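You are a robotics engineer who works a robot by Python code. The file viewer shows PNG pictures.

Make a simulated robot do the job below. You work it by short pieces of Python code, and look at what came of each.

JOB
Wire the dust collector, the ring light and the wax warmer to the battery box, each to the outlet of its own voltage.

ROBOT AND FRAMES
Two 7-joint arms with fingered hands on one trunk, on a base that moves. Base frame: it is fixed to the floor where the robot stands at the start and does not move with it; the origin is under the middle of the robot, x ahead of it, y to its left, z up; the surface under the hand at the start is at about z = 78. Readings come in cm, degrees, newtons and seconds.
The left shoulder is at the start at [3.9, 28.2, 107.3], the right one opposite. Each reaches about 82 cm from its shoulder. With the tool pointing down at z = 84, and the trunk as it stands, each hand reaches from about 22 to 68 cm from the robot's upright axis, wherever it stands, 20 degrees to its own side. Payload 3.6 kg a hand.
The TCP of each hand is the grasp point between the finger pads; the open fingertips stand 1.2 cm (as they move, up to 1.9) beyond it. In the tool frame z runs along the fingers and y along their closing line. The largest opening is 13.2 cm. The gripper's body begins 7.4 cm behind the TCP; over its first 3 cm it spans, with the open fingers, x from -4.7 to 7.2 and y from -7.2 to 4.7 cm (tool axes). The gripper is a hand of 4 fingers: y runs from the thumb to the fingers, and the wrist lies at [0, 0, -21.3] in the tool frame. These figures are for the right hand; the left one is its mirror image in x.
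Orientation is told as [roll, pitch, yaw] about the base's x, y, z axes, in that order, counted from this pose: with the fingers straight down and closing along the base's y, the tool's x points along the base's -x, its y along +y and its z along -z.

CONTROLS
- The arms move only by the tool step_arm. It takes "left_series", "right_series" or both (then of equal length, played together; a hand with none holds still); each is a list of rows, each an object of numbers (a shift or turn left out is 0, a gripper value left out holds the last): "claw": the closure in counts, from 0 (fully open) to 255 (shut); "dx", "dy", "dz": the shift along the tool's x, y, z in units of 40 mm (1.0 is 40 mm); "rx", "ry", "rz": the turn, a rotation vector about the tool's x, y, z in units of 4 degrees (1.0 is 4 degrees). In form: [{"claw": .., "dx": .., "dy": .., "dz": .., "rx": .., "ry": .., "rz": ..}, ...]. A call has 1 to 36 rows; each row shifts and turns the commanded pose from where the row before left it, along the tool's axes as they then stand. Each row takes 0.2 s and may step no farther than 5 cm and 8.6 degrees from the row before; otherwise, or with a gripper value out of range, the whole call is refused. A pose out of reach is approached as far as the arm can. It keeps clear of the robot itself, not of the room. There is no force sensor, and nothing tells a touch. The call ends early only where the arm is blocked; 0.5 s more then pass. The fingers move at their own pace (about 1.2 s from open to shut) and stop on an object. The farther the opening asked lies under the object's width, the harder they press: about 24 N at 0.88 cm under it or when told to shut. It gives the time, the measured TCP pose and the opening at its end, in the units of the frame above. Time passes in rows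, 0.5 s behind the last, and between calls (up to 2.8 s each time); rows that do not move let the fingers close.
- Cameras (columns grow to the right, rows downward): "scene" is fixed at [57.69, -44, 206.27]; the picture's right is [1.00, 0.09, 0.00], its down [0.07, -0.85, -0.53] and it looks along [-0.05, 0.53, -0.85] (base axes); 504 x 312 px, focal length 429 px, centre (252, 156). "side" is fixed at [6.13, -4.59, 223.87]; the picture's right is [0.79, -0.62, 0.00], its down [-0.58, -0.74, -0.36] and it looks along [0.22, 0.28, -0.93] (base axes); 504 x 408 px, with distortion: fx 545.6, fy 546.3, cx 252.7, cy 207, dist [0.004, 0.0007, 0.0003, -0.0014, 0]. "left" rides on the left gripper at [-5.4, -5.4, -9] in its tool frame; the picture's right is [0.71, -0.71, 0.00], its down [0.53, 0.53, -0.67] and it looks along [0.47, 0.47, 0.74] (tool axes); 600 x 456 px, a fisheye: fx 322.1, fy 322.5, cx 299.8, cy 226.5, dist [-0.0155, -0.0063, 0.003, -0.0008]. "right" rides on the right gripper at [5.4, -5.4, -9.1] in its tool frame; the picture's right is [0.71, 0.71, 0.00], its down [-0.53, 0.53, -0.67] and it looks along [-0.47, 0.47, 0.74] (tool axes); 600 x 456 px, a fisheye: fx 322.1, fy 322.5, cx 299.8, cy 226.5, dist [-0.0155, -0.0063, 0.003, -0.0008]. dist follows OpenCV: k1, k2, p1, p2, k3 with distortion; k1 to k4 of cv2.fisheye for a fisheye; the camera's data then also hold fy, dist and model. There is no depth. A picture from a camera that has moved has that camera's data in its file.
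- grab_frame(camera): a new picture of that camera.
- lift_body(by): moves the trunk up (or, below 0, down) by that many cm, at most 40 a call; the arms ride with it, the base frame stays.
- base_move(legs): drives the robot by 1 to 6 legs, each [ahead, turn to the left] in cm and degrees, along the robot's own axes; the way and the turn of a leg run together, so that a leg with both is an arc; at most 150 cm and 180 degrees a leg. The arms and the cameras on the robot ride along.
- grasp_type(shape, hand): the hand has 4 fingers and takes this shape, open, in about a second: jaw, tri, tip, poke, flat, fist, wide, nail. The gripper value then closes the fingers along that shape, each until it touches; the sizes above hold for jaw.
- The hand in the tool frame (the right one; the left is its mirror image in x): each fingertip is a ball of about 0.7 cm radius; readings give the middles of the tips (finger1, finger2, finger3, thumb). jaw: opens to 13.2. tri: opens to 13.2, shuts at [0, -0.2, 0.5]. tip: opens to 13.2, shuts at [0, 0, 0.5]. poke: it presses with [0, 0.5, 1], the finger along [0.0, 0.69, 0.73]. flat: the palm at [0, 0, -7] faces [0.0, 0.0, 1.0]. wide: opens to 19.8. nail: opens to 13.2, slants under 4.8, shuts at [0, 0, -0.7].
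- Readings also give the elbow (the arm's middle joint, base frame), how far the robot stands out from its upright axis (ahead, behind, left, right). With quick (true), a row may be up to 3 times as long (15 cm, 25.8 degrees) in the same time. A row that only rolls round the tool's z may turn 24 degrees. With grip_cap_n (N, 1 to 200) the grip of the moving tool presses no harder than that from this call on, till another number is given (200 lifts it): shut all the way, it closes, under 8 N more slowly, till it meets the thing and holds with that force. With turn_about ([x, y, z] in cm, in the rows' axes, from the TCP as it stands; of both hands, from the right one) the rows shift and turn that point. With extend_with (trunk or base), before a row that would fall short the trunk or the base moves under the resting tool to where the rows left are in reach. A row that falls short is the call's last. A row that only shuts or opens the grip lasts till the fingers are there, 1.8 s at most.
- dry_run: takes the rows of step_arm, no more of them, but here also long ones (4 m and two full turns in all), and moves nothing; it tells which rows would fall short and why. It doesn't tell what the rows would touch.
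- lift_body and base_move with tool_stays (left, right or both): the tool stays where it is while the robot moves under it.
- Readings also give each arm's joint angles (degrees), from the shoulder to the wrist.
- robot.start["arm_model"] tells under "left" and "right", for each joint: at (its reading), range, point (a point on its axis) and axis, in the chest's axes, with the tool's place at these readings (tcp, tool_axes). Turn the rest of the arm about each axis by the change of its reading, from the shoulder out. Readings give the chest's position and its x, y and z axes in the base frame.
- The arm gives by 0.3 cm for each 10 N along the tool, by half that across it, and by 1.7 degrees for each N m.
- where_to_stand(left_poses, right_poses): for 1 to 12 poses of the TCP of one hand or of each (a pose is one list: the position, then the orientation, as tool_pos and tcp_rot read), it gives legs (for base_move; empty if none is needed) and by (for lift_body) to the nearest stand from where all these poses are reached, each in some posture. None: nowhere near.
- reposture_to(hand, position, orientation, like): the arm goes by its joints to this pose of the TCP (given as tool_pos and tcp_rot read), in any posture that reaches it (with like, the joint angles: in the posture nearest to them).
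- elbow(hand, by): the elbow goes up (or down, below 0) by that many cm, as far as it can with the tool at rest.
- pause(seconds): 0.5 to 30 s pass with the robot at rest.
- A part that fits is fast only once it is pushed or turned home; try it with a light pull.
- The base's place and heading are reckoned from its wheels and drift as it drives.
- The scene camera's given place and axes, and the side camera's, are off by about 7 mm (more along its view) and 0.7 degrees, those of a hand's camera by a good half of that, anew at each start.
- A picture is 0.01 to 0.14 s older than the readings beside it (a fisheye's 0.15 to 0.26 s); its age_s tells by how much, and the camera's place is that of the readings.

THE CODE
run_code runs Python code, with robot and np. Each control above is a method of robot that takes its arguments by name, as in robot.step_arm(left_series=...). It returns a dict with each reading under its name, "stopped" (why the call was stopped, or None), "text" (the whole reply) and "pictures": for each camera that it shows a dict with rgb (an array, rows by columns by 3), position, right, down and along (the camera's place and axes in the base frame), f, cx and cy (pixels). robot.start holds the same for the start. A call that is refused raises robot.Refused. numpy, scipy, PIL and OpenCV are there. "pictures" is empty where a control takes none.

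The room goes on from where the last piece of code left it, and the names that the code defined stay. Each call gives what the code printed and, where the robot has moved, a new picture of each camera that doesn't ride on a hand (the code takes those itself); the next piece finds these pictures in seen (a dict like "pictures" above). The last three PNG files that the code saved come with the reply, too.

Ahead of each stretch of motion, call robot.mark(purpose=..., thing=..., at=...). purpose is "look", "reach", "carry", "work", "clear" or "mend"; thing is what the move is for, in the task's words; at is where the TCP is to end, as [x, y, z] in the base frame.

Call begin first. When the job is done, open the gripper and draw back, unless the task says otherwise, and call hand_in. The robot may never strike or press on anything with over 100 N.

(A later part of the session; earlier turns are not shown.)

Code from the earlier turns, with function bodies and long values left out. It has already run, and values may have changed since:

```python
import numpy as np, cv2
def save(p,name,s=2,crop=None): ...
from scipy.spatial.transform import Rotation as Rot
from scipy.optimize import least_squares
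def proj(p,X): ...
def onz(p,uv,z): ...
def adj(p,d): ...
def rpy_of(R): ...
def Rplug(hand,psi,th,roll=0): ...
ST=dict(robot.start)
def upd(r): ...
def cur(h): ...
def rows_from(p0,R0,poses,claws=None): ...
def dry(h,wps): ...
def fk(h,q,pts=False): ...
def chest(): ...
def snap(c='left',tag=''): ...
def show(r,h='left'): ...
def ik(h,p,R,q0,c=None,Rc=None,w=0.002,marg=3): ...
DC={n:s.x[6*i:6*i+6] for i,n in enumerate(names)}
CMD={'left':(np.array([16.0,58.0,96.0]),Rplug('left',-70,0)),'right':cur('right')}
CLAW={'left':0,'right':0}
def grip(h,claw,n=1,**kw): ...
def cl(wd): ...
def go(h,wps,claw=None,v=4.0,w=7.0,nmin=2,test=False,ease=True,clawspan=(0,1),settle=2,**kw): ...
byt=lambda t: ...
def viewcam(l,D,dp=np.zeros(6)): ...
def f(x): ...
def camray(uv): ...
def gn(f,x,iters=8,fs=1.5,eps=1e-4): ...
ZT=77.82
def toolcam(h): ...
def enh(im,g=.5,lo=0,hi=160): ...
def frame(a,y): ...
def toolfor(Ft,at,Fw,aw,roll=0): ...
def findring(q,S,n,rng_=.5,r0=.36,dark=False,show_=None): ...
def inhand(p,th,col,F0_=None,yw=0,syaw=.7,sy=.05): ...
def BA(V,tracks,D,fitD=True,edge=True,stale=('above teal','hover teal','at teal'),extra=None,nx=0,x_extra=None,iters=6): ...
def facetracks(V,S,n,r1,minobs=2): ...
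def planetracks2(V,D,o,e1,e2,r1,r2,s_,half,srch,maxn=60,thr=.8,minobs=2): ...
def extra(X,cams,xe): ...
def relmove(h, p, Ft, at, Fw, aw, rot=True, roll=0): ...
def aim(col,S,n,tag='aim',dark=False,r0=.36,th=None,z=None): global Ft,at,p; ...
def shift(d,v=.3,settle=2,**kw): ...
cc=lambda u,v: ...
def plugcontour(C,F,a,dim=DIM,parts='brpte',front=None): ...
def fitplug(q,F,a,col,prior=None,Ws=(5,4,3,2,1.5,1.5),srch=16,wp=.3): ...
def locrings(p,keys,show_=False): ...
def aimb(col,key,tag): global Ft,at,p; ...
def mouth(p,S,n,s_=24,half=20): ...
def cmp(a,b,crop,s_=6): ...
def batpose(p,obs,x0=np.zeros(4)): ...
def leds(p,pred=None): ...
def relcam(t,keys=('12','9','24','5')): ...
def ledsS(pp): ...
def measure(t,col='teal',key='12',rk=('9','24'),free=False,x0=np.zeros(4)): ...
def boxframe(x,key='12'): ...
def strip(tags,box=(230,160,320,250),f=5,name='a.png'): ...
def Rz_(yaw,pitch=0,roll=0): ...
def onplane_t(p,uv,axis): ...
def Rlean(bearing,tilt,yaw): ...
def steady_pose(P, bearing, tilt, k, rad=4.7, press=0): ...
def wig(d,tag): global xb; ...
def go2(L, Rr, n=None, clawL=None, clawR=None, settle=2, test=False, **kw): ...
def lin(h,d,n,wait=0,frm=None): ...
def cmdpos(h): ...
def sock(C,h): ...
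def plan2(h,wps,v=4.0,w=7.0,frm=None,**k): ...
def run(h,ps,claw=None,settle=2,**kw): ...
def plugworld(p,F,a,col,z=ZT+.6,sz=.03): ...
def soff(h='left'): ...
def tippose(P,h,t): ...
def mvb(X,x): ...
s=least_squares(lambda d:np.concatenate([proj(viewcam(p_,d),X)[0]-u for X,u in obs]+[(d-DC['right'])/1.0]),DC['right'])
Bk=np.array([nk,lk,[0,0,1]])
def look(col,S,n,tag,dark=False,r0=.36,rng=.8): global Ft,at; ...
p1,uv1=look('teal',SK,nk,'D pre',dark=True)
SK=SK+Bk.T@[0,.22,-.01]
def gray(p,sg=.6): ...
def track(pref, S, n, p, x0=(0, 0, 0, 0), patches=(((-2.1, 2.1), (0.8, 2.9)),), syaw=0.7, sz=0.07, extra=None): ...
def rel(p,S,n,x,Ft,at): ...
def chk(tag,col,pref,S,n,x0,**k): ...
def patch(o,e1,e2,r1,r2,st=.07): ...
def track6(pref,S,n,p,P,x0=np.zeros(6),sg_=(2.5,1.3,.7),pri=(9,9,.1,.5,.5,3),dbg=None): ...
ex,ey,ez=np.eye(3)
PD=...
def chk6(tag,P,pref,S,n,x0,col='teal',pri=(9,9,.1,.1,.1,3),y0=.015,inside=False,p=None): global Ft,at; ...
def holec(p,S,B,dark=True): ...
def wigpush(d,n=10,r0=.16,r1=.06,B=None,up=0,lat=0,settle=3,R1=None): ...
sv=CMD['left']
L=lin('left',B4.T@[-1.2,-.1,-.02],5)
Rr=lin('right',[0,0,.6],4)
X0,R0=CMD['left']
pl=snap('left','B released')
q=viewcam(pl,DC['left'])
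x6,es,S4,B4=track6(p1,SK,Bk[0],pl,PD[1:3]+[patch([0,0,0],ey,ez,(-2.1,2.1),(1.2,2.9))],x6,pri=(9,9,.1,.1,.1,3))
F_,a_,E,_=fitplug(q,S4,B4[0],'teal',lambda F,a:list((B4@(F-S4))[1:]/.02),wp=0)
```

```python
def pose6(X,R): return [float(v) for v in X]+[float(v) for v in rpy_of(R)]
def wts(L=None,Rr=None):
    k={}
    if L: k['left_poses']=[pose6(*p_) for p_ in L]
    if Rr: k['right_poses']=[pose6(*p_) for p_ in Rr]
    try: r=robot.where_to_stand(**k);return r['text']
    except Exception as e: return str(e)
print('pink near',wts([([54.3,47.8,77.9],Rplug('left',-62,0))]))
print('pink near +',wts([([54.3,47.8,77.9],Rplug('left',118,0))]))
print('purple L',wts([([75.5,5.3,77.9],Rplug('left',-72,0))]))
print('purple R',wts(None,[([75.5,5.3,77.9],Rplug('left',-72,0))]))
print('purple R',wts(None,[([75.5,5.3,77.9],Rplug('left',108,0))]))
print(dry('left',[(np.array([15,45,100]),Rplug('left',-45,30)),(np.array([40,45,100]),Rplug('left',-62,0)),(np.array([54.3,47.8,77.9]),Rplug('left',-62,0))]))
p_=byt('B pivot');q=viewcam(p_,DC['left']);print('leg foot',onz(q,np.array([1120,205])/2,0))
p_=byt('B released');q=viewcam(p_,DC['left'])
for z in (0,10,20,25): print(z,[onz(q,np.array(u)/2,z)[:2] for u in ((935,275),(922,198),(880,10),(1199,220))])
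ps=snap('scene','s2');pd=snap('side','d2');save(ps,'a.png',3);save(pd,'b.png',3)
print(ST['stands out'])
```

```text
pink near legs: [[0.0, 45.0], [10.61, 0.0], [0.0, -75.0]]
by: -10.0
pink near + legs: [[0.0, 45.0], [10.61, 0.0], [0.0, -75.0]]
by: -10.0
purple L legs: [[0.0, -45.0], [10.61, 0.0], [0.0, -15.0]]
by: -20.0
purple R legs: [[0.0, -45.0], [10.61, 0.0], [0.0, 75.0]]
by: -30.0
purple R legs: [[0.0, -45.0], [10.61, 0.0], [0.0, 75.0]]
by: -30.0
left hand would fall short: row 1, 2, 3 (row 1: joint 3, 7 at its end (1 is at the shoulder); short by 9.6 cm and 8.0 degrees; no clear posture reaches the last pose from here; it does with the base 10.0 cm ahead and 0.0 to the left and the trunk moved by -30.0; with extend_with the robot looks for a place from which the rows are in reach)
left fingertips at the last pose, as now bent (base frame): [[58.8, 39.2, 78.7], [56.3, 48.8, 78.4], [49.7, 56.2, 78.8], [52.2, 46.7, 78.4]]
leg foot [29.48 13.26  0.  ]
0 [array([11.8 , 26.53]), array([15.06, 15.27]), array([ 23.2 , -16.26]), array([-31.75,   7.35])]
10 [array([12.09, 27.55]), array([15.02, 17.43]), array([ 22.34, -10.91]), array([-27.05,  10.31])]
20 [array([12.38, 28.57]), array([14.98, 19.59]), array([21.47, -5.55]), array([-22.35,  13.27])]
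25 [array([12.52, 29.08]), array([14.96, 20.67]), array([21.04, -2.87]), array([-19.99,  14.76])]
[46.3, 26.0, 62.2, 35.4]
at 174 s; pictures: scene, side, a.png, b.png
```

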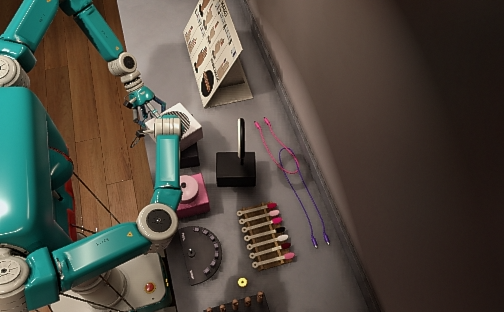

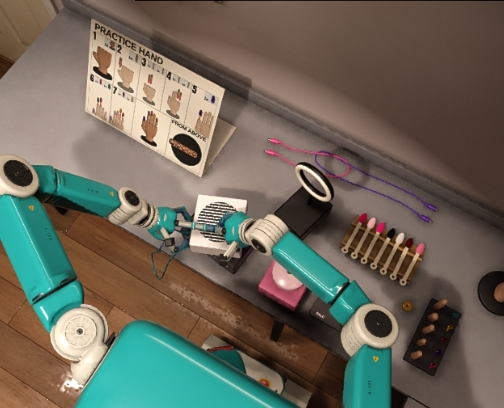

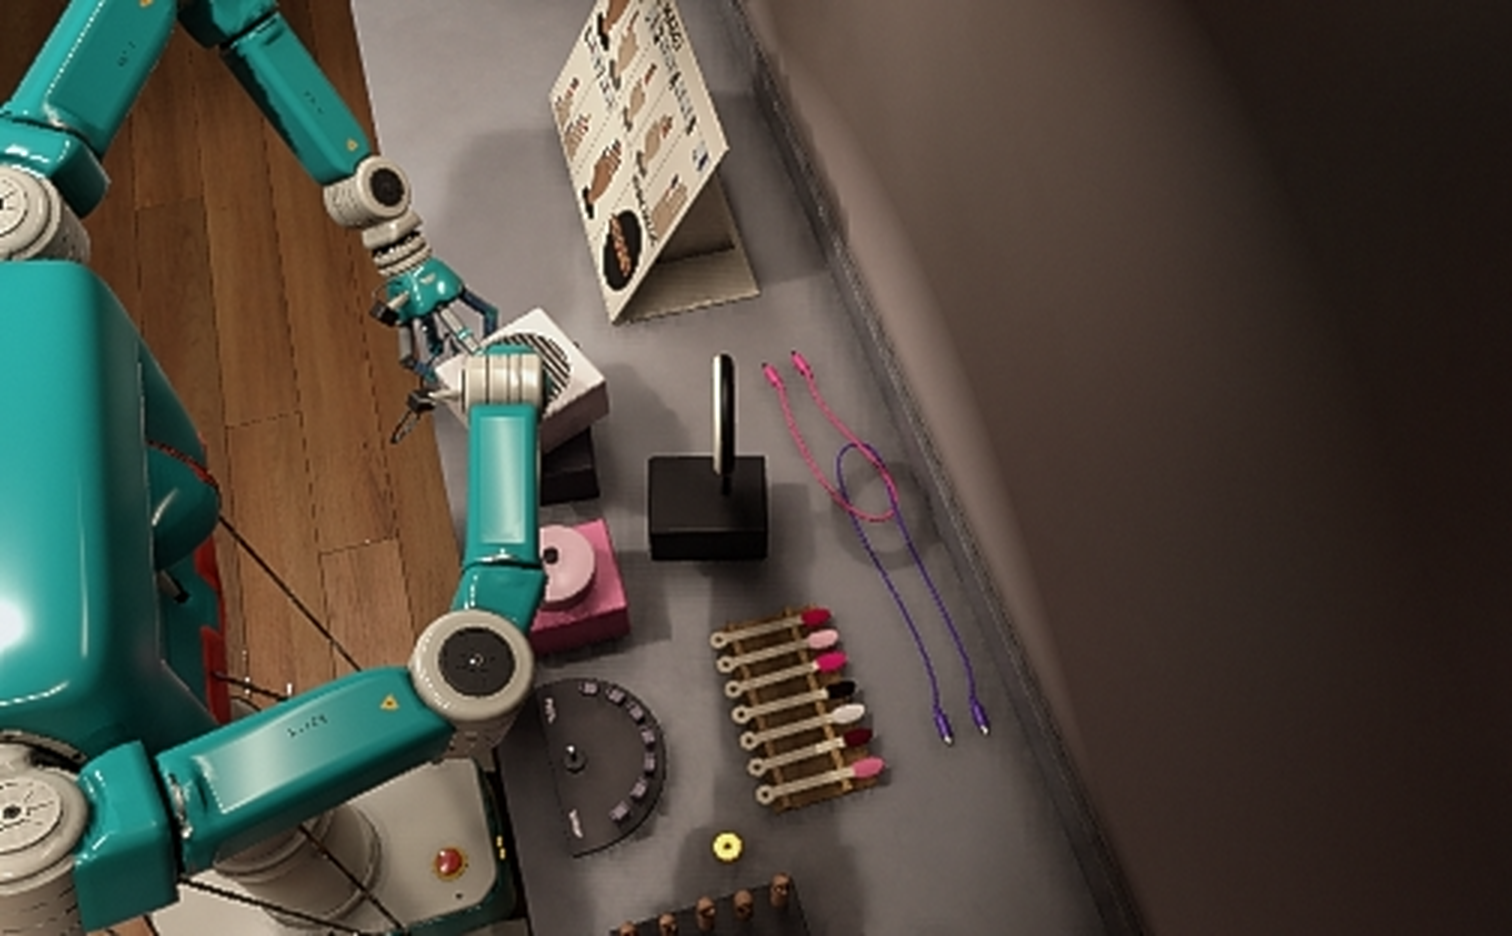

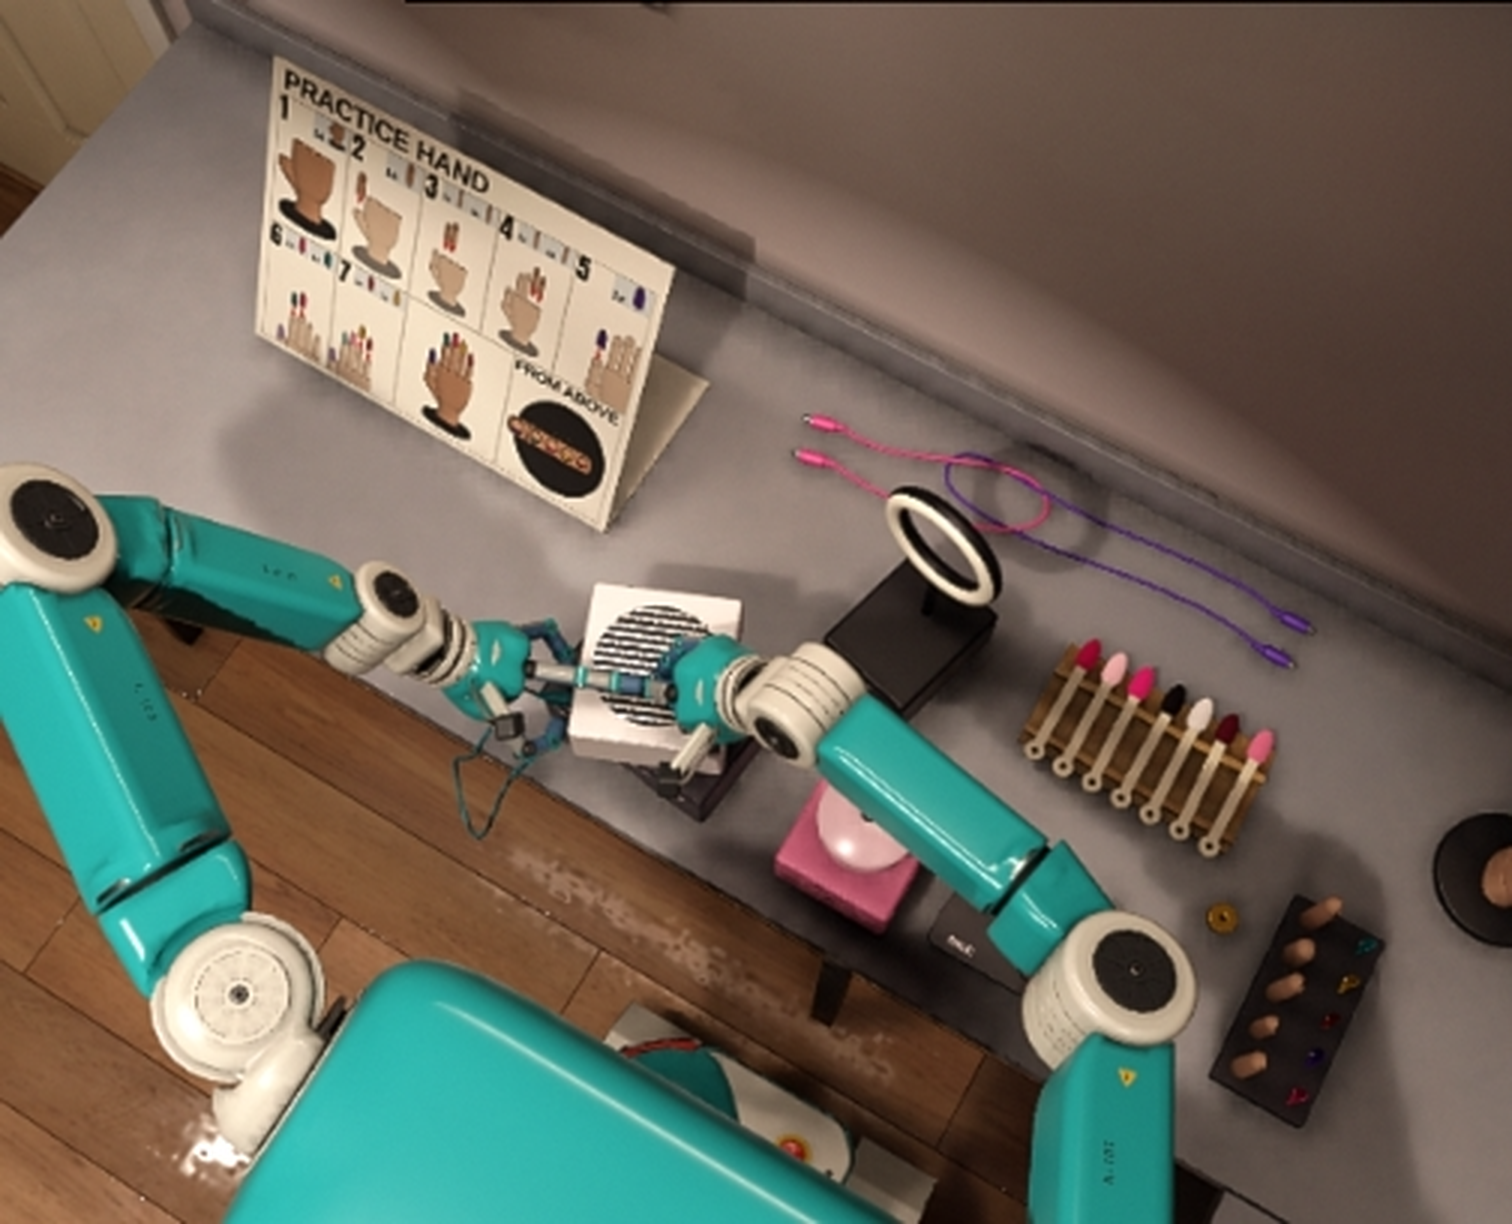

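```python
Ck=S4+6.25*B4[0]+2.85*B4[1];Ck[2]=0;HS=np.degrees(np.arctan2(B4[0][1],B4[0][0]));print(Ck,HS)
X0,R0=CMD['left'];Rk=Rplug('left',HS,0)
wl=[(X0+B4.T@[-1.5,.2,2.5],R0),(X0+B4.T@[-1.5,.3,8.5],Rplug('left',HS,33)),(Ck+[-2,2,99],Rplug('left',HS,12)),(Ck+[0,0,97],Rk)]
Cn=np.array([42.9,47.0,0])
more=[(Ck+[0,0,90.5],Rk),(Ck+[0,0,92.4],Rk),(np.array([33,43.5,92.4]),Rplug('left',-25,0)),(Cn+[0,0,92],Rplug('left',20,0)),(Cn+[0,0,83.5],Rplug('left',24.6,0))]
L=plan2('left',wl,v=3,w=6);go2(L,None,test=True)
print(dry('left',wl+more))
```

```text
[27.14 36.31  0.  ] -45.29091495112108
left hand would fall short: row 3, 4, 5, 6, 7, 8, 9, 10 (row 3: joint 3, 7 at its end (1 is at the shoulder); short by 2.3 cm and 3.0 degrees; another posture of the arm reaches the last pose; with extend_with the robot looks for a place from which the rows are in reach)
left fingertips at the last pose, as now bent (base frame): [[34.1, 29.3, 98.1], [28.9, 37.8, 97.8], [20.5, 43.0, 98.2], [25.6, 34.5, 97.9]]
right fingertips at the last pose, as now bent (base frame): [[26.5, 34.6, 92.2], [27.2, 34.7, 92.3], [27.4, 34.1, 91.9], [26.8, 34.0, 91.9]]
left hand would fall short: row 2, 3, 4, 5, 6, 7, 8, 9 (row 2: joint 3, 7 at its end (1 is at the shoulder); short by 3.6 cm and 5.0 degrees; another posture of the arm reaches the last pose; with extend_with the robot looks for a place from which the rows are in reach)
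left fingertips at the last pose, as now bent (base frame): [[51.7, 51.0, 84.3], [41.9, 49.0, 84.1], [34.1, 42.9, 84.4], [43.8, 44.8, 84.1]]
at 174 s; pictures: scene, side
```

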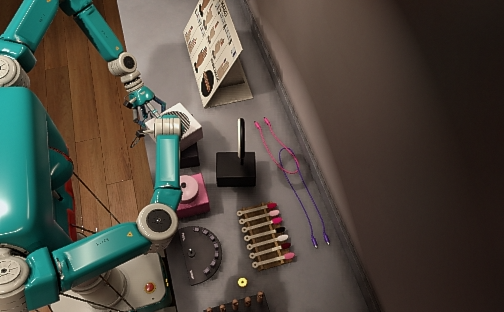

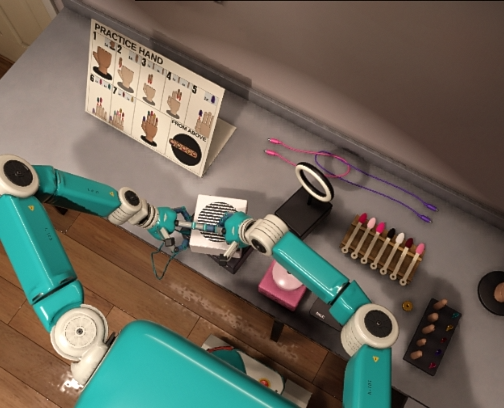

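```python
wl=[(X0+B4.T@[-1.6,.2,2.5],R0),(X0+B4.T@[-3,.5,9],Rplug('left',HS,44)),(X0+B4.T@[-3,.5,13],Rplug('left',HS,44))]
print(dry('left',wl))
qn=np.array(ST['left_joint angles']);qa,e,_=ik('left',*wl[-1],qn);print(qa,e)
c,Rc=chest()
for like in ([55,55,-62,110,72,-95,85],[70,62,-80,112,80,-85,85]):
    qb,e,_=ik('left',Ck+[0,0,99],Rk,np.array(like,float));print(qb,e)
    for f in np.linspace(0,1,7):
        p_,R_=fk('left',qa+(qb-qa)*f);p_=Rc@p_+c;R_=Rc@R_;T=p_+np.array([[-9.7,0,-1],[9.7,0,-1],[0,0,-.7]])@R_.T;print('  ',p_,rpy_of(R_),'lowest',T[:,2].min().round(1))
print(robot.dry_run(left_series=rows_from(*CMD['left'],[wl[0],wl[1],(np.array([14,48,99.]),Rplug('left',-10,40)),(np.array([20,44,99.]),Rplug('left',-10,10)),(Ck+[0,0,97],Rk)]))['text'])
```

```text
left hand would fall short: row 3 (row 3: joint 3, 7 at its end (1 is at the shoulder); short by 3.6 cm and 0.0 degrees; another posture of the arm reaches the last pose; with extend_with the robot looks for a place from which the rows are in reach)
left fingertips at the last pose, as now bent (base frame): [[22.5, 37.6, 107.8], [19.3, 44.0, 100.9], [12.7, 47.5, 94.4], [16.1, 40.8, 100.9]]
[ 112.15   98.41 -144.    119.73  -12.58   28.3   169.  ] 2.0269709395003392
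[ 62.89  56.23 -53.34 110.11  83.11 -98.26  85.7 ] 0.0001697594473468024
   [18.45 42.36 99.56] [  0.96 -48.72 -47.69] lowest 92.9
   [ 28.46  44.72 102.67] [ 26.88 -48.79 -57.8 ] lowest 96.0
   [ 35.23  46.27 104.53] [ 40.51 -44.23 -57.13] lowest 98.3
   [ 38.27  46.54 104.08] [ 41.33 -36.95 -47.95] lowest 98.9
   [ 37.54  44.8  101.68] [ 33.16 -25.77 -38.14] lowest 98.2
   [33.48 40.92 99.23] [ 19.29 -11.47 -35.76] lowest 98.2
   [27.13 36.31 99.  ] [  0.    -0.   -45.29] lowest 99.7
[ 76.23  61.84 -71.89 110.53  90.52 -85.34  86.45] 0.00015861782814584045
   [18.45 42.36 99.56] [  0.96 -48.72 -47.69] lowest 92.9
   [ 27.53  44.86 102.58] [ 23.64 -49.73 -55.04] lowest 95.8
   [ 33.66  46.92 104.25] [ 35.85 -45.58 -53.65] lowest 97.9
   [ 36.52  47.63 103.78] [ 36.83 -37.9  -45.41] lowest 98.4
   [ 36.11  46.05 101.55] [ 30.   -26.33 -37.28] lowest 98.0
   [32.74 41.91 99.25] [ 17.81 -12.04 -35.92] lowest 98.2
   [27.13 36.31 99.  ] [  0.    -0.   -45.29] lowest 99.7
left hand would fall short: row 3, 4, 5 (row 3: joint 3, 7 at its end (1 is at the shoulder); short by 7.4 cm and 35.0 degrees; another posture of the arm reaches the last pose; with extend_with the robot looks for a place from which the rows are in reach)
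left fingertips at the last pose, as now bent (base frame): [[34.1, 29.3, 98.1], [28.9, 37.8, 97.9], [20.5, 43.0, 98.2], [25.6, 34.5, 97.9]]
at 174 s; pictures: scene, side
```

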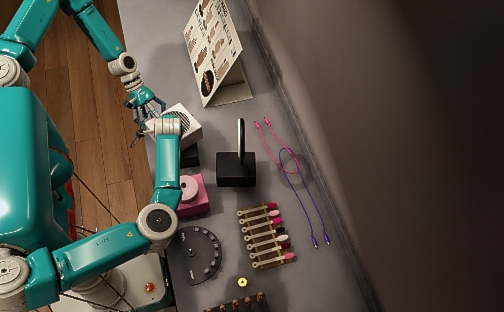

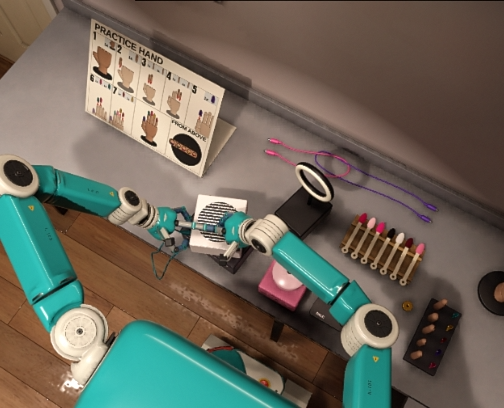

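```python
wl=[(X0+B4.T@[-1.6,.2,2.5],R0),(X0+B4.T@[-4.5,.5,8.5],Rplug('left',HS,45))]
Xr,Rr0=CMD['right']
L=plan2('left',wl,v=2.5);Rr=plan2('right',[(Xr+[0,-1,4],Rr0),(np.array([30,15,104.]),Rlean(100,45,100-135))],v=4)
go2(L,Rr,test=True)
robot.mark(purpose='clear',thing='teal plug B in the dust collector',at=list(map(float,wl[-1][0])))
go2(L,Rr,settle=0)
qa=np.array(ST['left_joint angles']);qb,e,_=ik('left',Ck+[0,0,98],Rk,np.array([62,56,-58,110,80,-95,85.]));print(qb)
for f in np.linspace(0,1,9):
    p_,R_=fk('left',qa+(qb-qa)*f);p_=Rc@p_+c;R_=Rc@R_;T=p_+np.array([[-9.7,0,-1],[9.7,0,-1]])@R_.T;print('  ',p_,T[0],T[1])
pl=snap('left','B left');save(pl,'a.png',2)
```

```text
every row is in reach
left fingertips at the last pose, as now bent (base frame): [[21.4, 38.7, 103.7], [18.3, 45.0, 96.7], [11.7, 48.4, 90.1], [15.1, 41.8, 96.7]]
right fingertips at the last pose, as now bent (base frame): [[29.5, 15.7, 103.9], [30.2, 15.7, 104.0], [30.3, 15.1, 103.5], [29.7, 15.1, 103.6]]
stopped: None | t 176.3 left [16.91, 43.12, 96.16] [-0.3, -44.8, -44.9] w 3.24 q [111.1, 97.0, -147.8, 120.3, -13.8, 24.1, 168.6] elbow [-14.16, 54.82, 131.86] chest [-3.13, -1.89, 119.87]
["left joints allow a turn about the tool's z of: [360.0, 0.0]", "right joints allow a turn about the tool's z of: [140.0, -360.0]"]
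  lag [-0.07 -0.09  0.23] [-0.01  0.29  0.18] tips [[-9.44, 0.01, -0.93], [0.01, 2.34, -0.7], [9.65, 0.07, -0.94], [0.05, -2.31, -0.75]]
stopped: None | t 176.3 right [29.9, 15.0, 104.17] [34.6, 30.4, -26.0] w 0.0 q [67.4, 39.7, -59.2, 122.4, 69.3, -58.4, 62.1] elbow [41.68, -26.76, 114.02] chest [-3.13, -1.89, 119.87]
["left joints allow a turn about the tool's z of: [360.0, 0.0]", "right joints allow a turn about the tool's z of: [140.0, -360.0]"]
  lag [-0.1  -0.    0.17] [-0.34  0.61 -0.4 ] tips [[0.46, 0.03, 0.6], [-0.03, 0.49, 0.52], [-0.56, -0.03, 0.4], [-0.04, -0.55, 0.47]]
[ 63.59  56.98 -55.79 110.36  83.19 -96.06  85.92]
   [16.9  43.   96.53] [ 21.27  38.62 104.07] [11.55 48.38 90.4 ]
   [24.67 44.98 98.76] [ 28.13  39.93 106.35] [19.88 50.71 92.49]
   [ 30.75  46.41 100.67] [ 34.01  40.78 107.93] [25.95 52.38 94.63]
   [ 34.85  47.19 101.67] [ 38.63  41.24 108.41] [29.48 53.16 96.13]
   [ 36.88  47.09 101.48] [ 41.7   41.13 107.51] [30.55 52.79 96.74]
   [ 36.86  45.84 100.29] [ 42.92  40.09 105.31] [29.51 51.19 96.75]
   [34.97 43.34 98.76] [ 42.03  37.7  102.43] [26.97 48.57 96.82]
   [31.53 39.89 97.84] [38.94 33.92 99.99] [23.63 45.59 97.6 ]
   [27.05 36.29 98.3 ] [33.87 29.4  99.3 ] [20.22 43.18 99.29]
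at 176 s; pictures: scene, side, a.png
```

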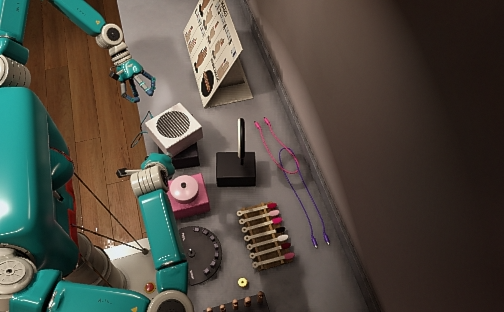

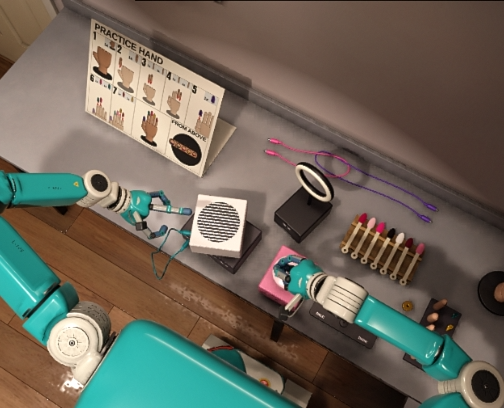

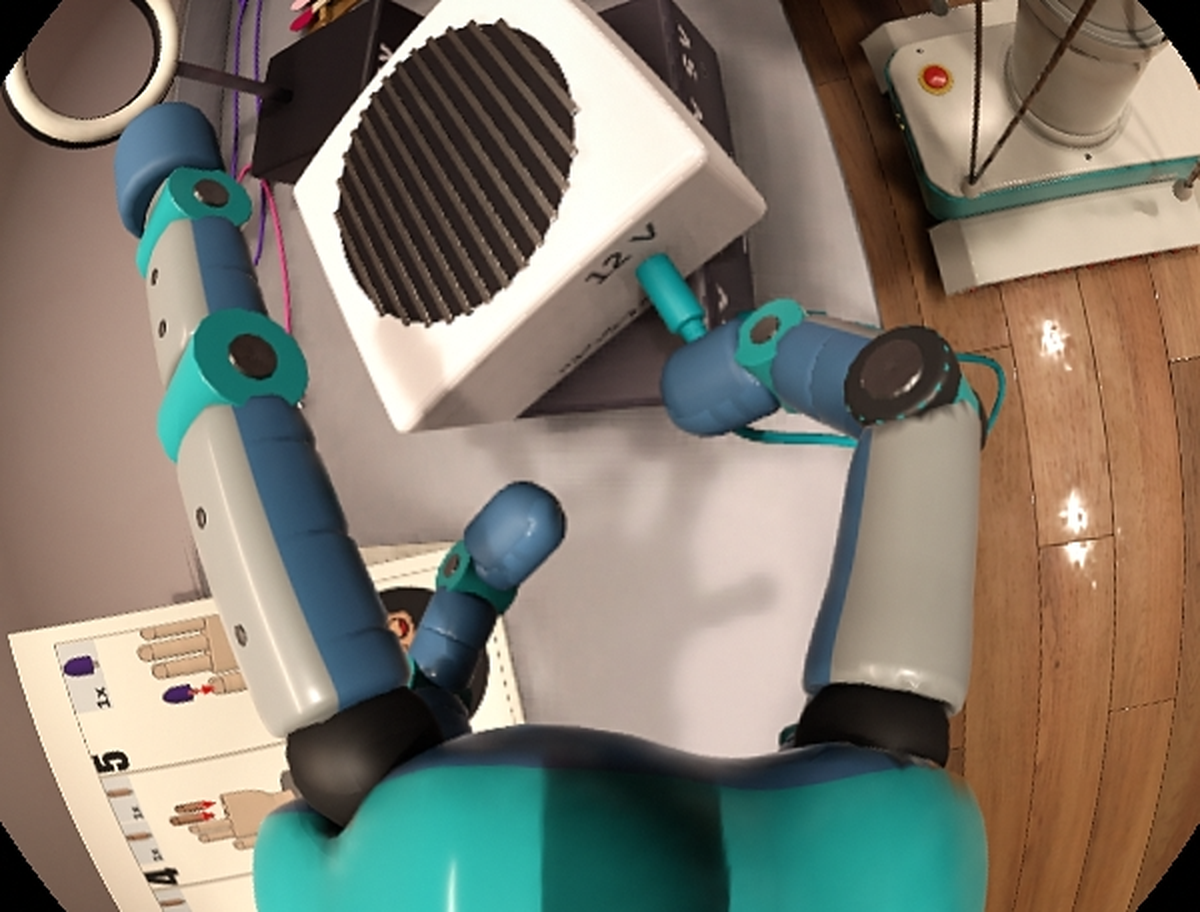

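```python
robot.mark(purpose='reach',thing='dust collector',at=list(map(float,Ck+[0,0,90.5])))
def repost(h,X,R,like):
    r=upd(robot.reposture_to(hand=h,position=[float(v) for v in X],orientation=[float(v) for v in rpy_of(R)],like=[float(v) for v in like]));show(r,h)
    CMD[h]=(np.array(X,float),R);print('  cmdpos',cmdpos(h),'asked',X);return r
repost('left',Ck+[0,0,97.5],Rk,qb)
r=upd(robot.grasp_type(shape='wide',hand='left'));CLAW['left']=0
pl=snap('left','dust hover2');save(pl,'a.png',2)
```

```text
stopped: None | t 179.6 left [27.15, 36.19, 97.52] [-0.1, -0.2, -45.3] w 3.23 q [62.3, 56.5, -55.2, 110.5, 82.1, -96.0, 85.8] elbow [3.3, 53.14, 116.21] chest [-3.22, -1.91, 120.18]
  cmdpos [27.15 36.27 97.48] asked [27.14 36.31 97.5 ]
at 181 s; pictures: scene, side, a.png
```

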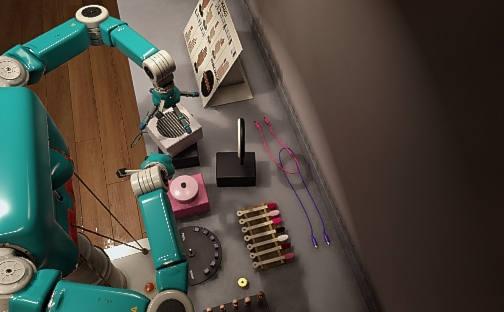

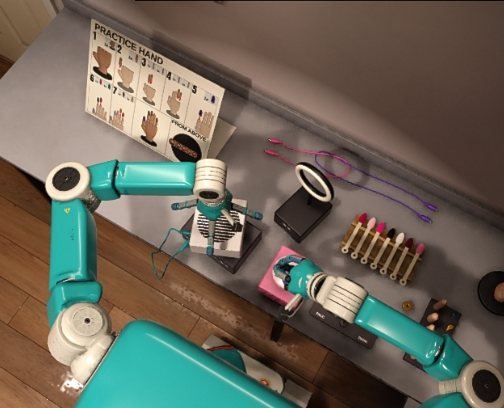

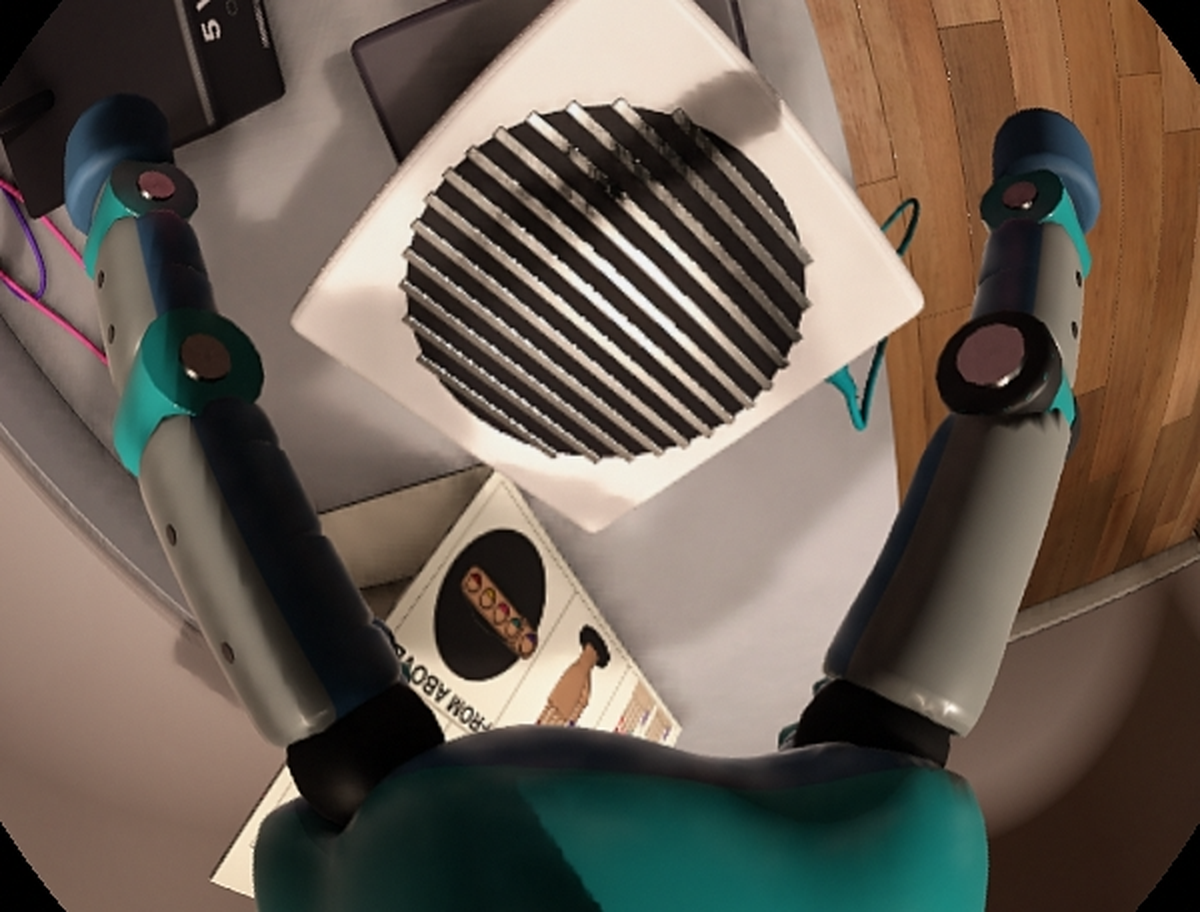

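```python
q=viewcam(pl,DC['left']);BL_,FL_,FR_=[onz(q,np.array(u)/2-.25,91.64) for u in ((291,323),(592,533),(925,303))]
Ck=(BL_+FR_)/2;Ck[2]=0;HS=np.degrees(np.arctan2(*(BL_-FL_)[1::-1]));HS=(HS+np.degrees(np.arctan2(*(FL_-FR_)[1::-1]))-90)/2;print(Ck,HS)
Rk=Rplug('left',HS,0)
go('left',[(Ck+[0,0,94],Rk),(Ck+[0,0,90.6],Rk)],claw=52,v=2.2,clawspan=(0,.5),settle=2,grip_cap_n=200)
if abs(cur('left')[0][2]-90.6)<.4: grip('left',255)
Cn=np.array([42.9,47.0,0]);Rg=Rplug('left',24.6,0)
wl=[(Ck+[0,0,92.2],Rk),(np.array([29.5,42,92.6]),Rplug('left',-42,0)),(np.array([37.5,45.3,92.6]),Rplug('left',-15,0)),(Cn+[0,0,92],Rplug('left',22,0)),(Cn+[0,0,89],Rg)]
go('left',wl,v=2.5,w=6,test=True)
```

```text
[27.13 36.23  0.  ] -45.71702901346507
stopped: None | t 182.4 left [27.2, 36.24, 90.49] [0.0, -0.2, -45.7] w 15.62 q [56.2, 53.7, -59.4, 107.9, 74.1, -90.0, 83.9] elbow [2.88, 52.38, 112.66] chest [-3.21, -1.9, 120.17]
["left joints allow a turn about the tool's z of: [260.0, -100.0]"]
  lag [ 0.07  0.01 -0.11] [-0.14 -0.14  0.02] tips [[-8.56, -0.06, -0.23], [0.0, 8.58, -0.3], [8.12, -0.05, -0.05], [-0.08, -7.99, -0.02]]
stopped: None | t 183.7 left [27.13, 36.26, 90.7] [0.1, -0.2, -45.7] w 14.08 q [56.3, 53.8, -59.3, 108.0, 74.2, -90.1, 83.9] elbow [3.15, 52.36, 112.57] chest [-3.24, -1.92, 120.18]
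["left joints allow a turn about the tool's z of: [260.0, -100.0]"]
[[-7.37, 0.02, 0.41], [0.09, 7.91, 0.13], [7.39, 0.04, 0.48], [0.0, -7.71, 0.33]]
19 every row is in reach
left fingertips at the last pose, as now bent (base frame): [[49.6, 50.1, 88.6], [39.6, 54.2, 88.9], [36.3, 44.0, 88.5], [46.1, 40.0, 88.7]]
at 184 s; pictures: scene, side
```

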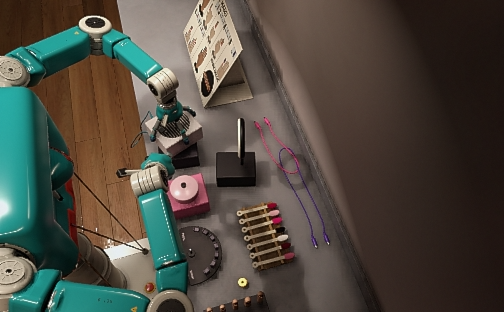

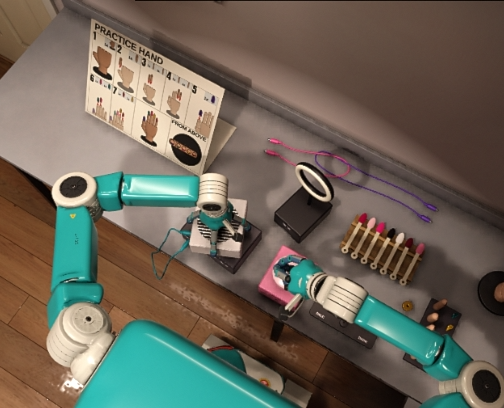

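```python
robot.mark(purpose='carry',thing='dust collector (back to its place)',at=[42.9,47.0,83.8])
ps=[CMD['left']]*2+[(Ck+[0,0,91.1],Rk)];ps+=plan2('left',wl,v=2.5,w=6,frm=ps[-1])
run('left',ps,settle=2)
pl=snap('left','dust over home');pr=snap('right','dust over home r');save(pl,'a.png',1.5);save(pr,'b.png',3,(150,0,450,230))
```

```text
stopped: None | t 188.4 left [42.88, 47.0, 89.0] [-0.2, 0.1, 24.6] w 2.93 q [69.5, 29.6, -54.3, 39.7, 69.7, -86.0, 112.2] elbow [14.47, 42.9, 113.55] chest [-3.19, -1.9, 120.17]
["left joints allow a turn about the tool's z of: [280.0, -60.0]"]
  lag [-0.02  0.    0.  ] [-0.22  0.01  0.  ] tips [[-0.55, 0.01, 0.59], [0.03, 0.78, 0.7], [0.61, 0.02, 0.54], [-0.05, -3.82, 0.52]]
at 190 s; pictures: scene, side, a.png, b.png
```

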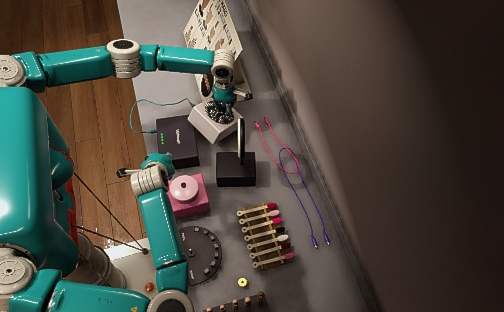

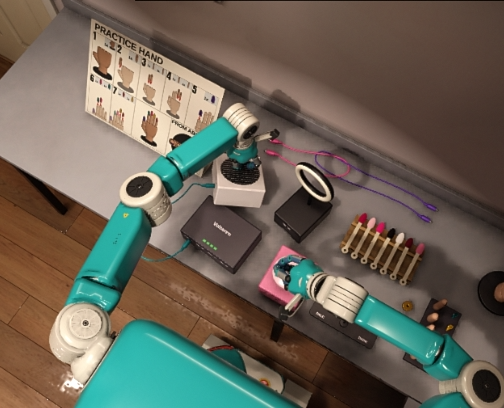

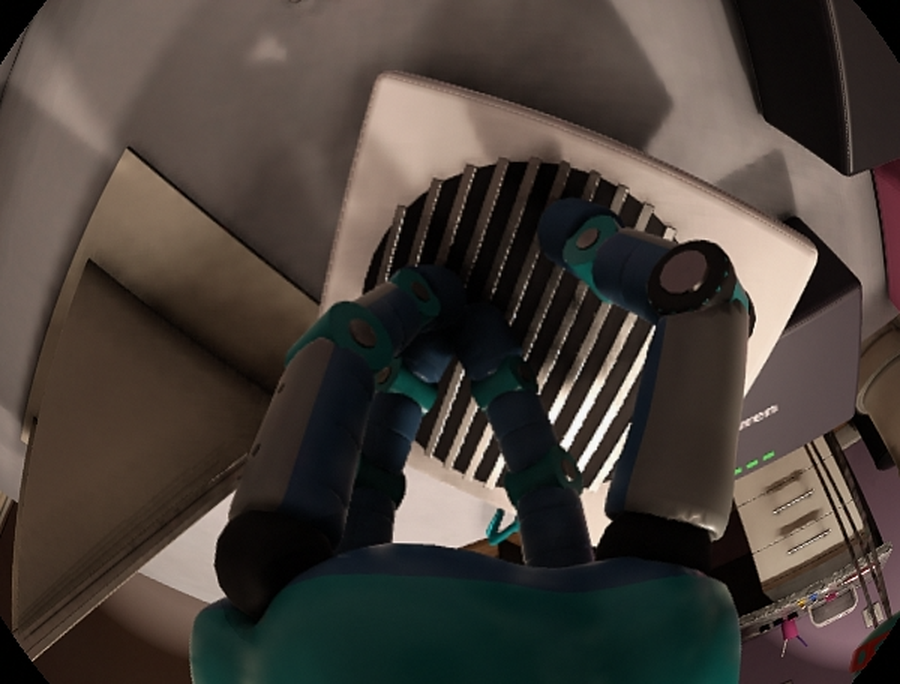

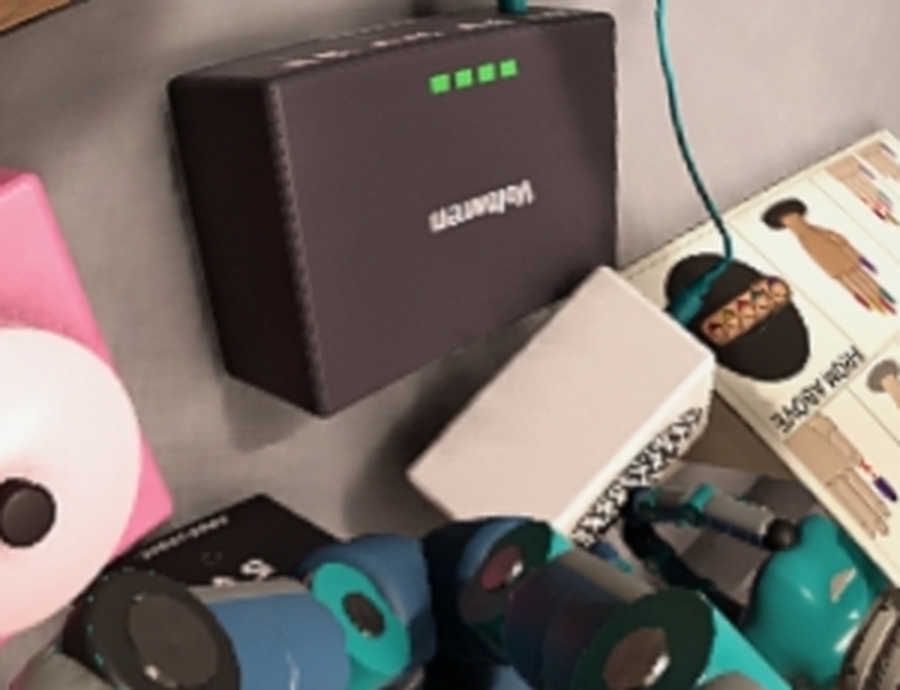

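```python
ps_=snap('scene','fall s');pd_=snap('side','fall d');pl=snap('left','fall l');pr=snap('right','fall r')
save(ps_,'a.png',8,(150,60,290,190));save(pd_,'b.png',8,(160,110,300,250));save(pl,'c.png',2)
print(ST['left_fingertips'],cur('left'))
```

```text
[[-0.55, 0.01, 0.59], [0.03, 0.78, 0.7], [0.61, 0.02, 0.54], [-0.05, -3.82, 0.52]] (array([42.88, 47.  , 89.  ]), array([[-0.91, -0.42, -0.  ],
       [-0.42,  0.91, -0.  ],
       [ 0.  , -0.  , -1.  ]]))
at 190 s; pictures: a.png, b.png, c.png
```

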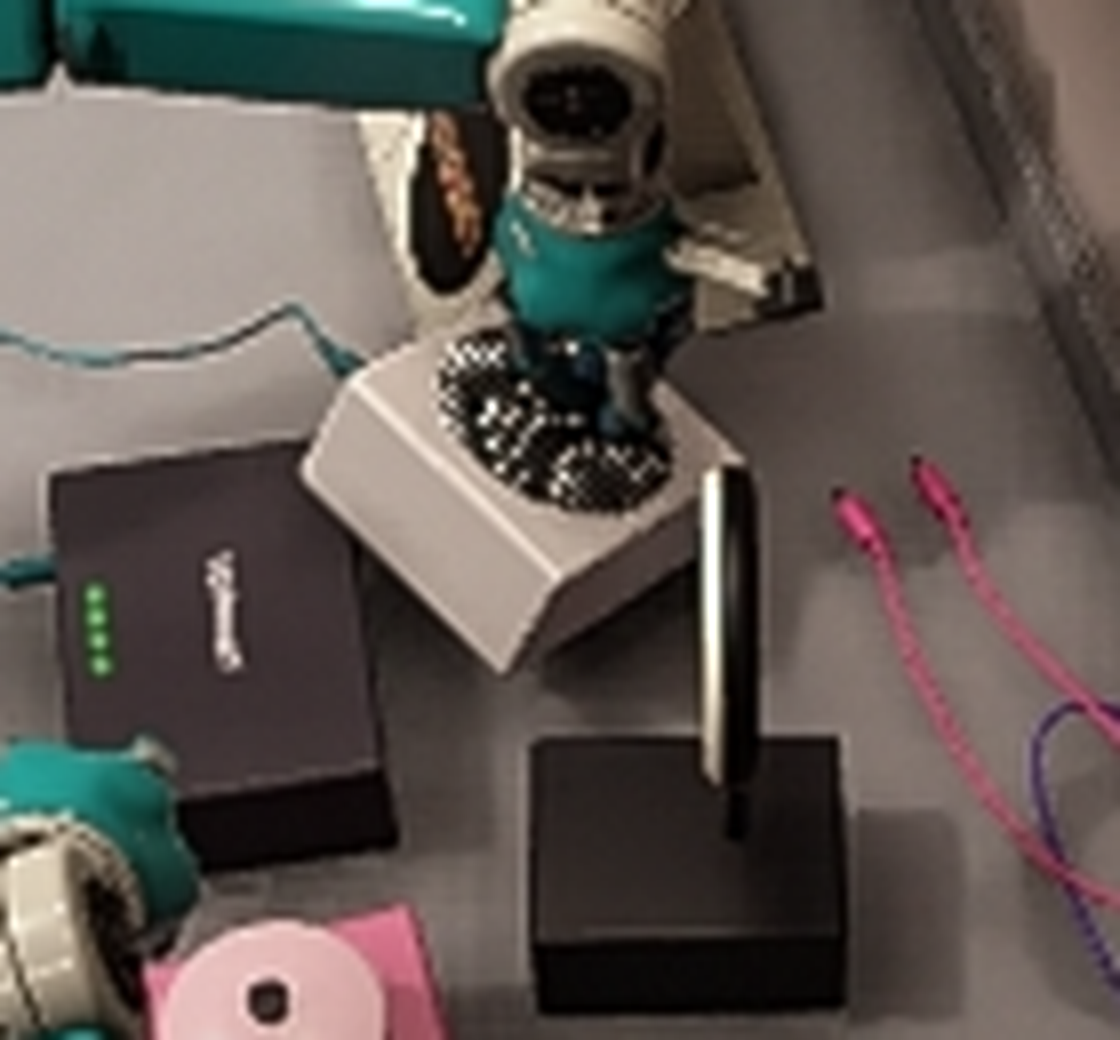

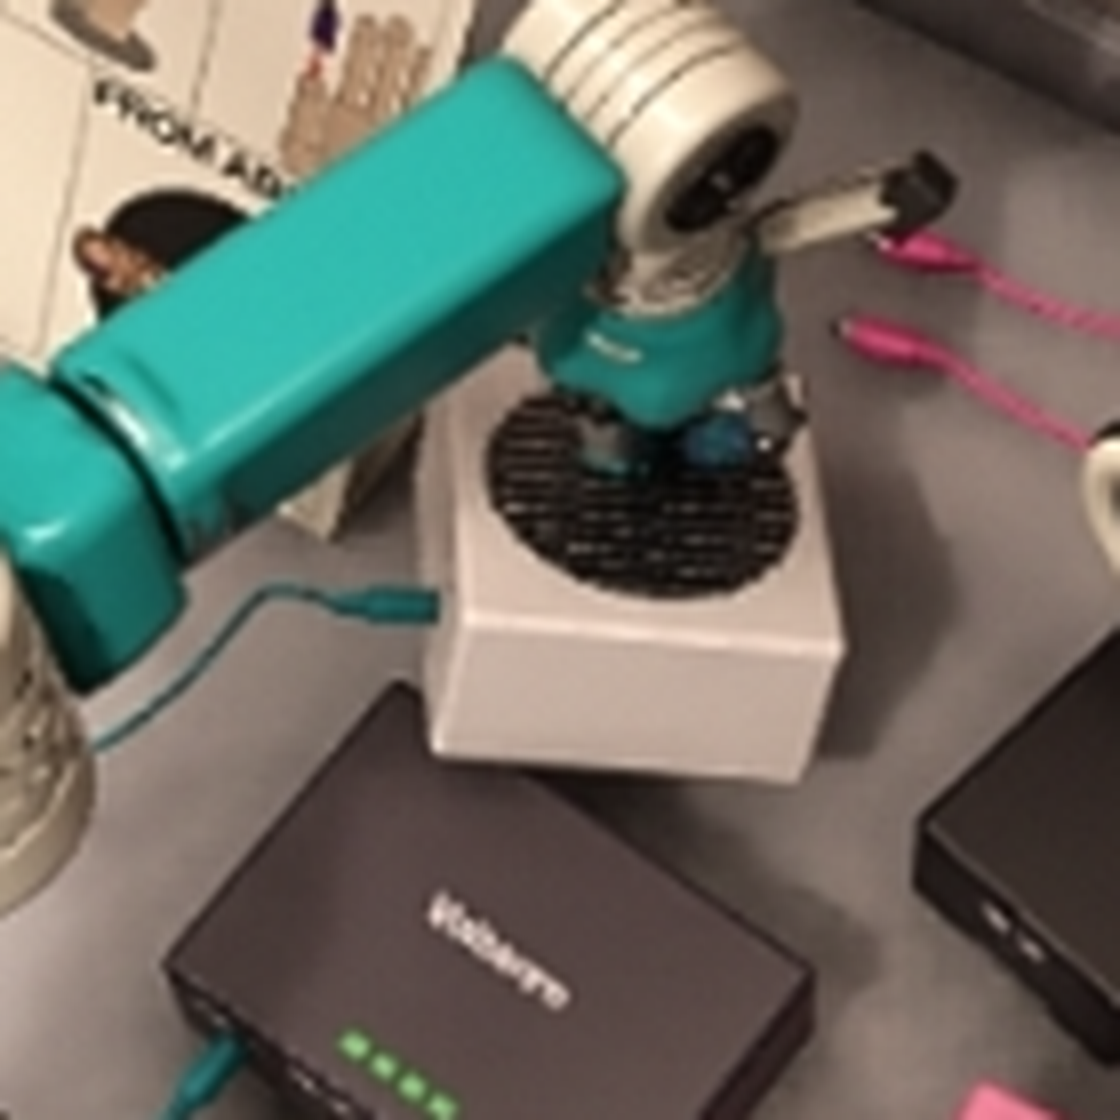

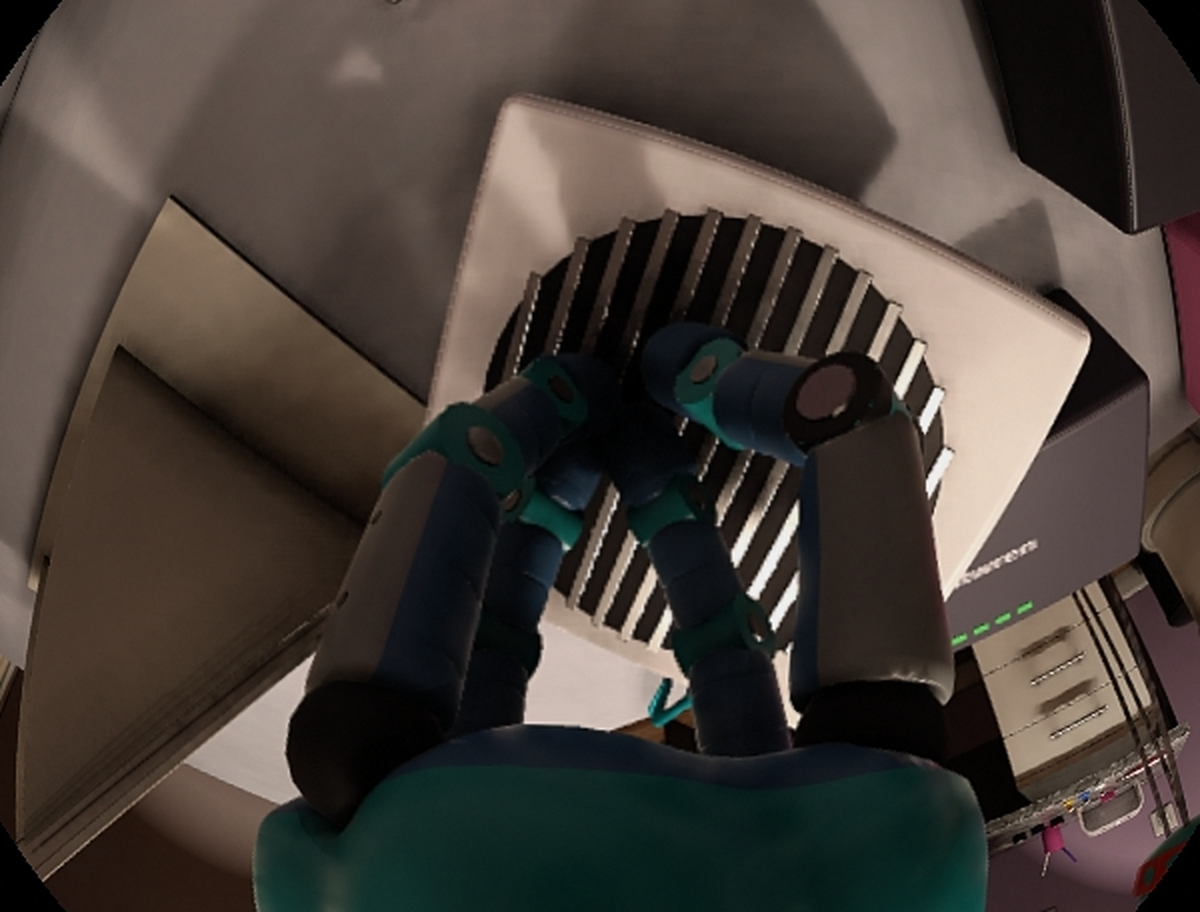

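```python
DCR=s.x.copy()
def cq(p): return viewcam(p,DC['left']) if p['cam']=='left' else (viewcam(p,DCR) if p['cam']=='right' else adj(p,DC[p['cam']]))
cn={'FRb':(-1,-1,-1),'FRt':(-1,-1,1),'BRt':(1,-1,1),'BRb':(1,-1,-1),'BLt':(1,1,1),'FLt':(-1,1,1),'FLb':(-1,1,-1),'BLb':(1,1,-1)};hs=np.array([6.25,6.85,3.455])
O=[(ps_,k,np.array([150,60])+np.array(u)/8-.5) for k,u in (('FRb',(300,472)),('FRt',(350,378)),('BRt',(555,580)),('BRb',(503,675)),('BLt',(742,462)))]
O+=[(pd_,k,np.array([160,110])+np.array(u)/8-.5) for k,u in (('FRt',(468,620)),('FRb',(432,755)),('BRb',(800,780)),('BRt',(845,645)))]
O+=[(pl,k,np.array(u)/2-.25) for k,u in (('BLt',(508,93)),('BRt',(1093,330)))]
O+=[(pr,k,np.array([150,0])+np.array(u)/3-.33) for k,u in (('FRb',(605,265)),('FRt',(715,355)),('BRb',(408,478)))]
def fitbox(O,x0,hs):
    def f(x):
        R=Rot.from_rotvec(x[3:6],degrees=True);out=[]
        for p_,k,u in O:
            X=x[:3]+R.apply(hs*cn[k]);w=1
            if p_['cam'] in('scene','side'): X=X+x[6:9]
            else: w=.4
            out.append((proj(cq(p_),X)[0]-u)*w)
        return np.concatenate(out+[(x[6:9]-[0,0,.45])*2])
    s_=least_squares(f,np.r_[x0,0,0,.4]);return s_.x,np.abs(s_.fun).max()
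xf,e=fitbox(O,[40,47,84,10,20,-35],hs);Rf=Rot.from_rotvec(xf[3:6],degrees=True);print(xf,e,Rf.as_euler('xyz',degrees=True));print(Rf.as_matrix().T)
for k in cn: print(k,xf[:3]+Rf.apply(hs*cn[k]))
q=cq(pl);print('stand back corner',onz(q,np.array([171,195])/2,ZT))
```

```text
[ 39.56  44.85  84.96 -18.21  21.38 -34.53   0.2   -0.2    0.27] 1.6427048033948268 [-23.97  14.23 -38.26]
[[ 0.76 -0.6  -0.25]
 [ 0.49  0.78 -0.39]
 [ 0.43  0.18  0.89]]
FRb [29.99 42.64 86.14]
FRt [32.94 43.89 92.26]
BRt [42.46 36.38 89.19]
BRb [39.5  35.14 83.06]
BLt [49.13 47.06 83.79]
FLt [39.62 54.56 86.86]
FLb [36.66 53.32 80.74]
BLb [46.18 45.82 77.67]
stand back corner [51.25 61.14 77.82]
at 190 s; pictures: none, as the robot has not moved
```

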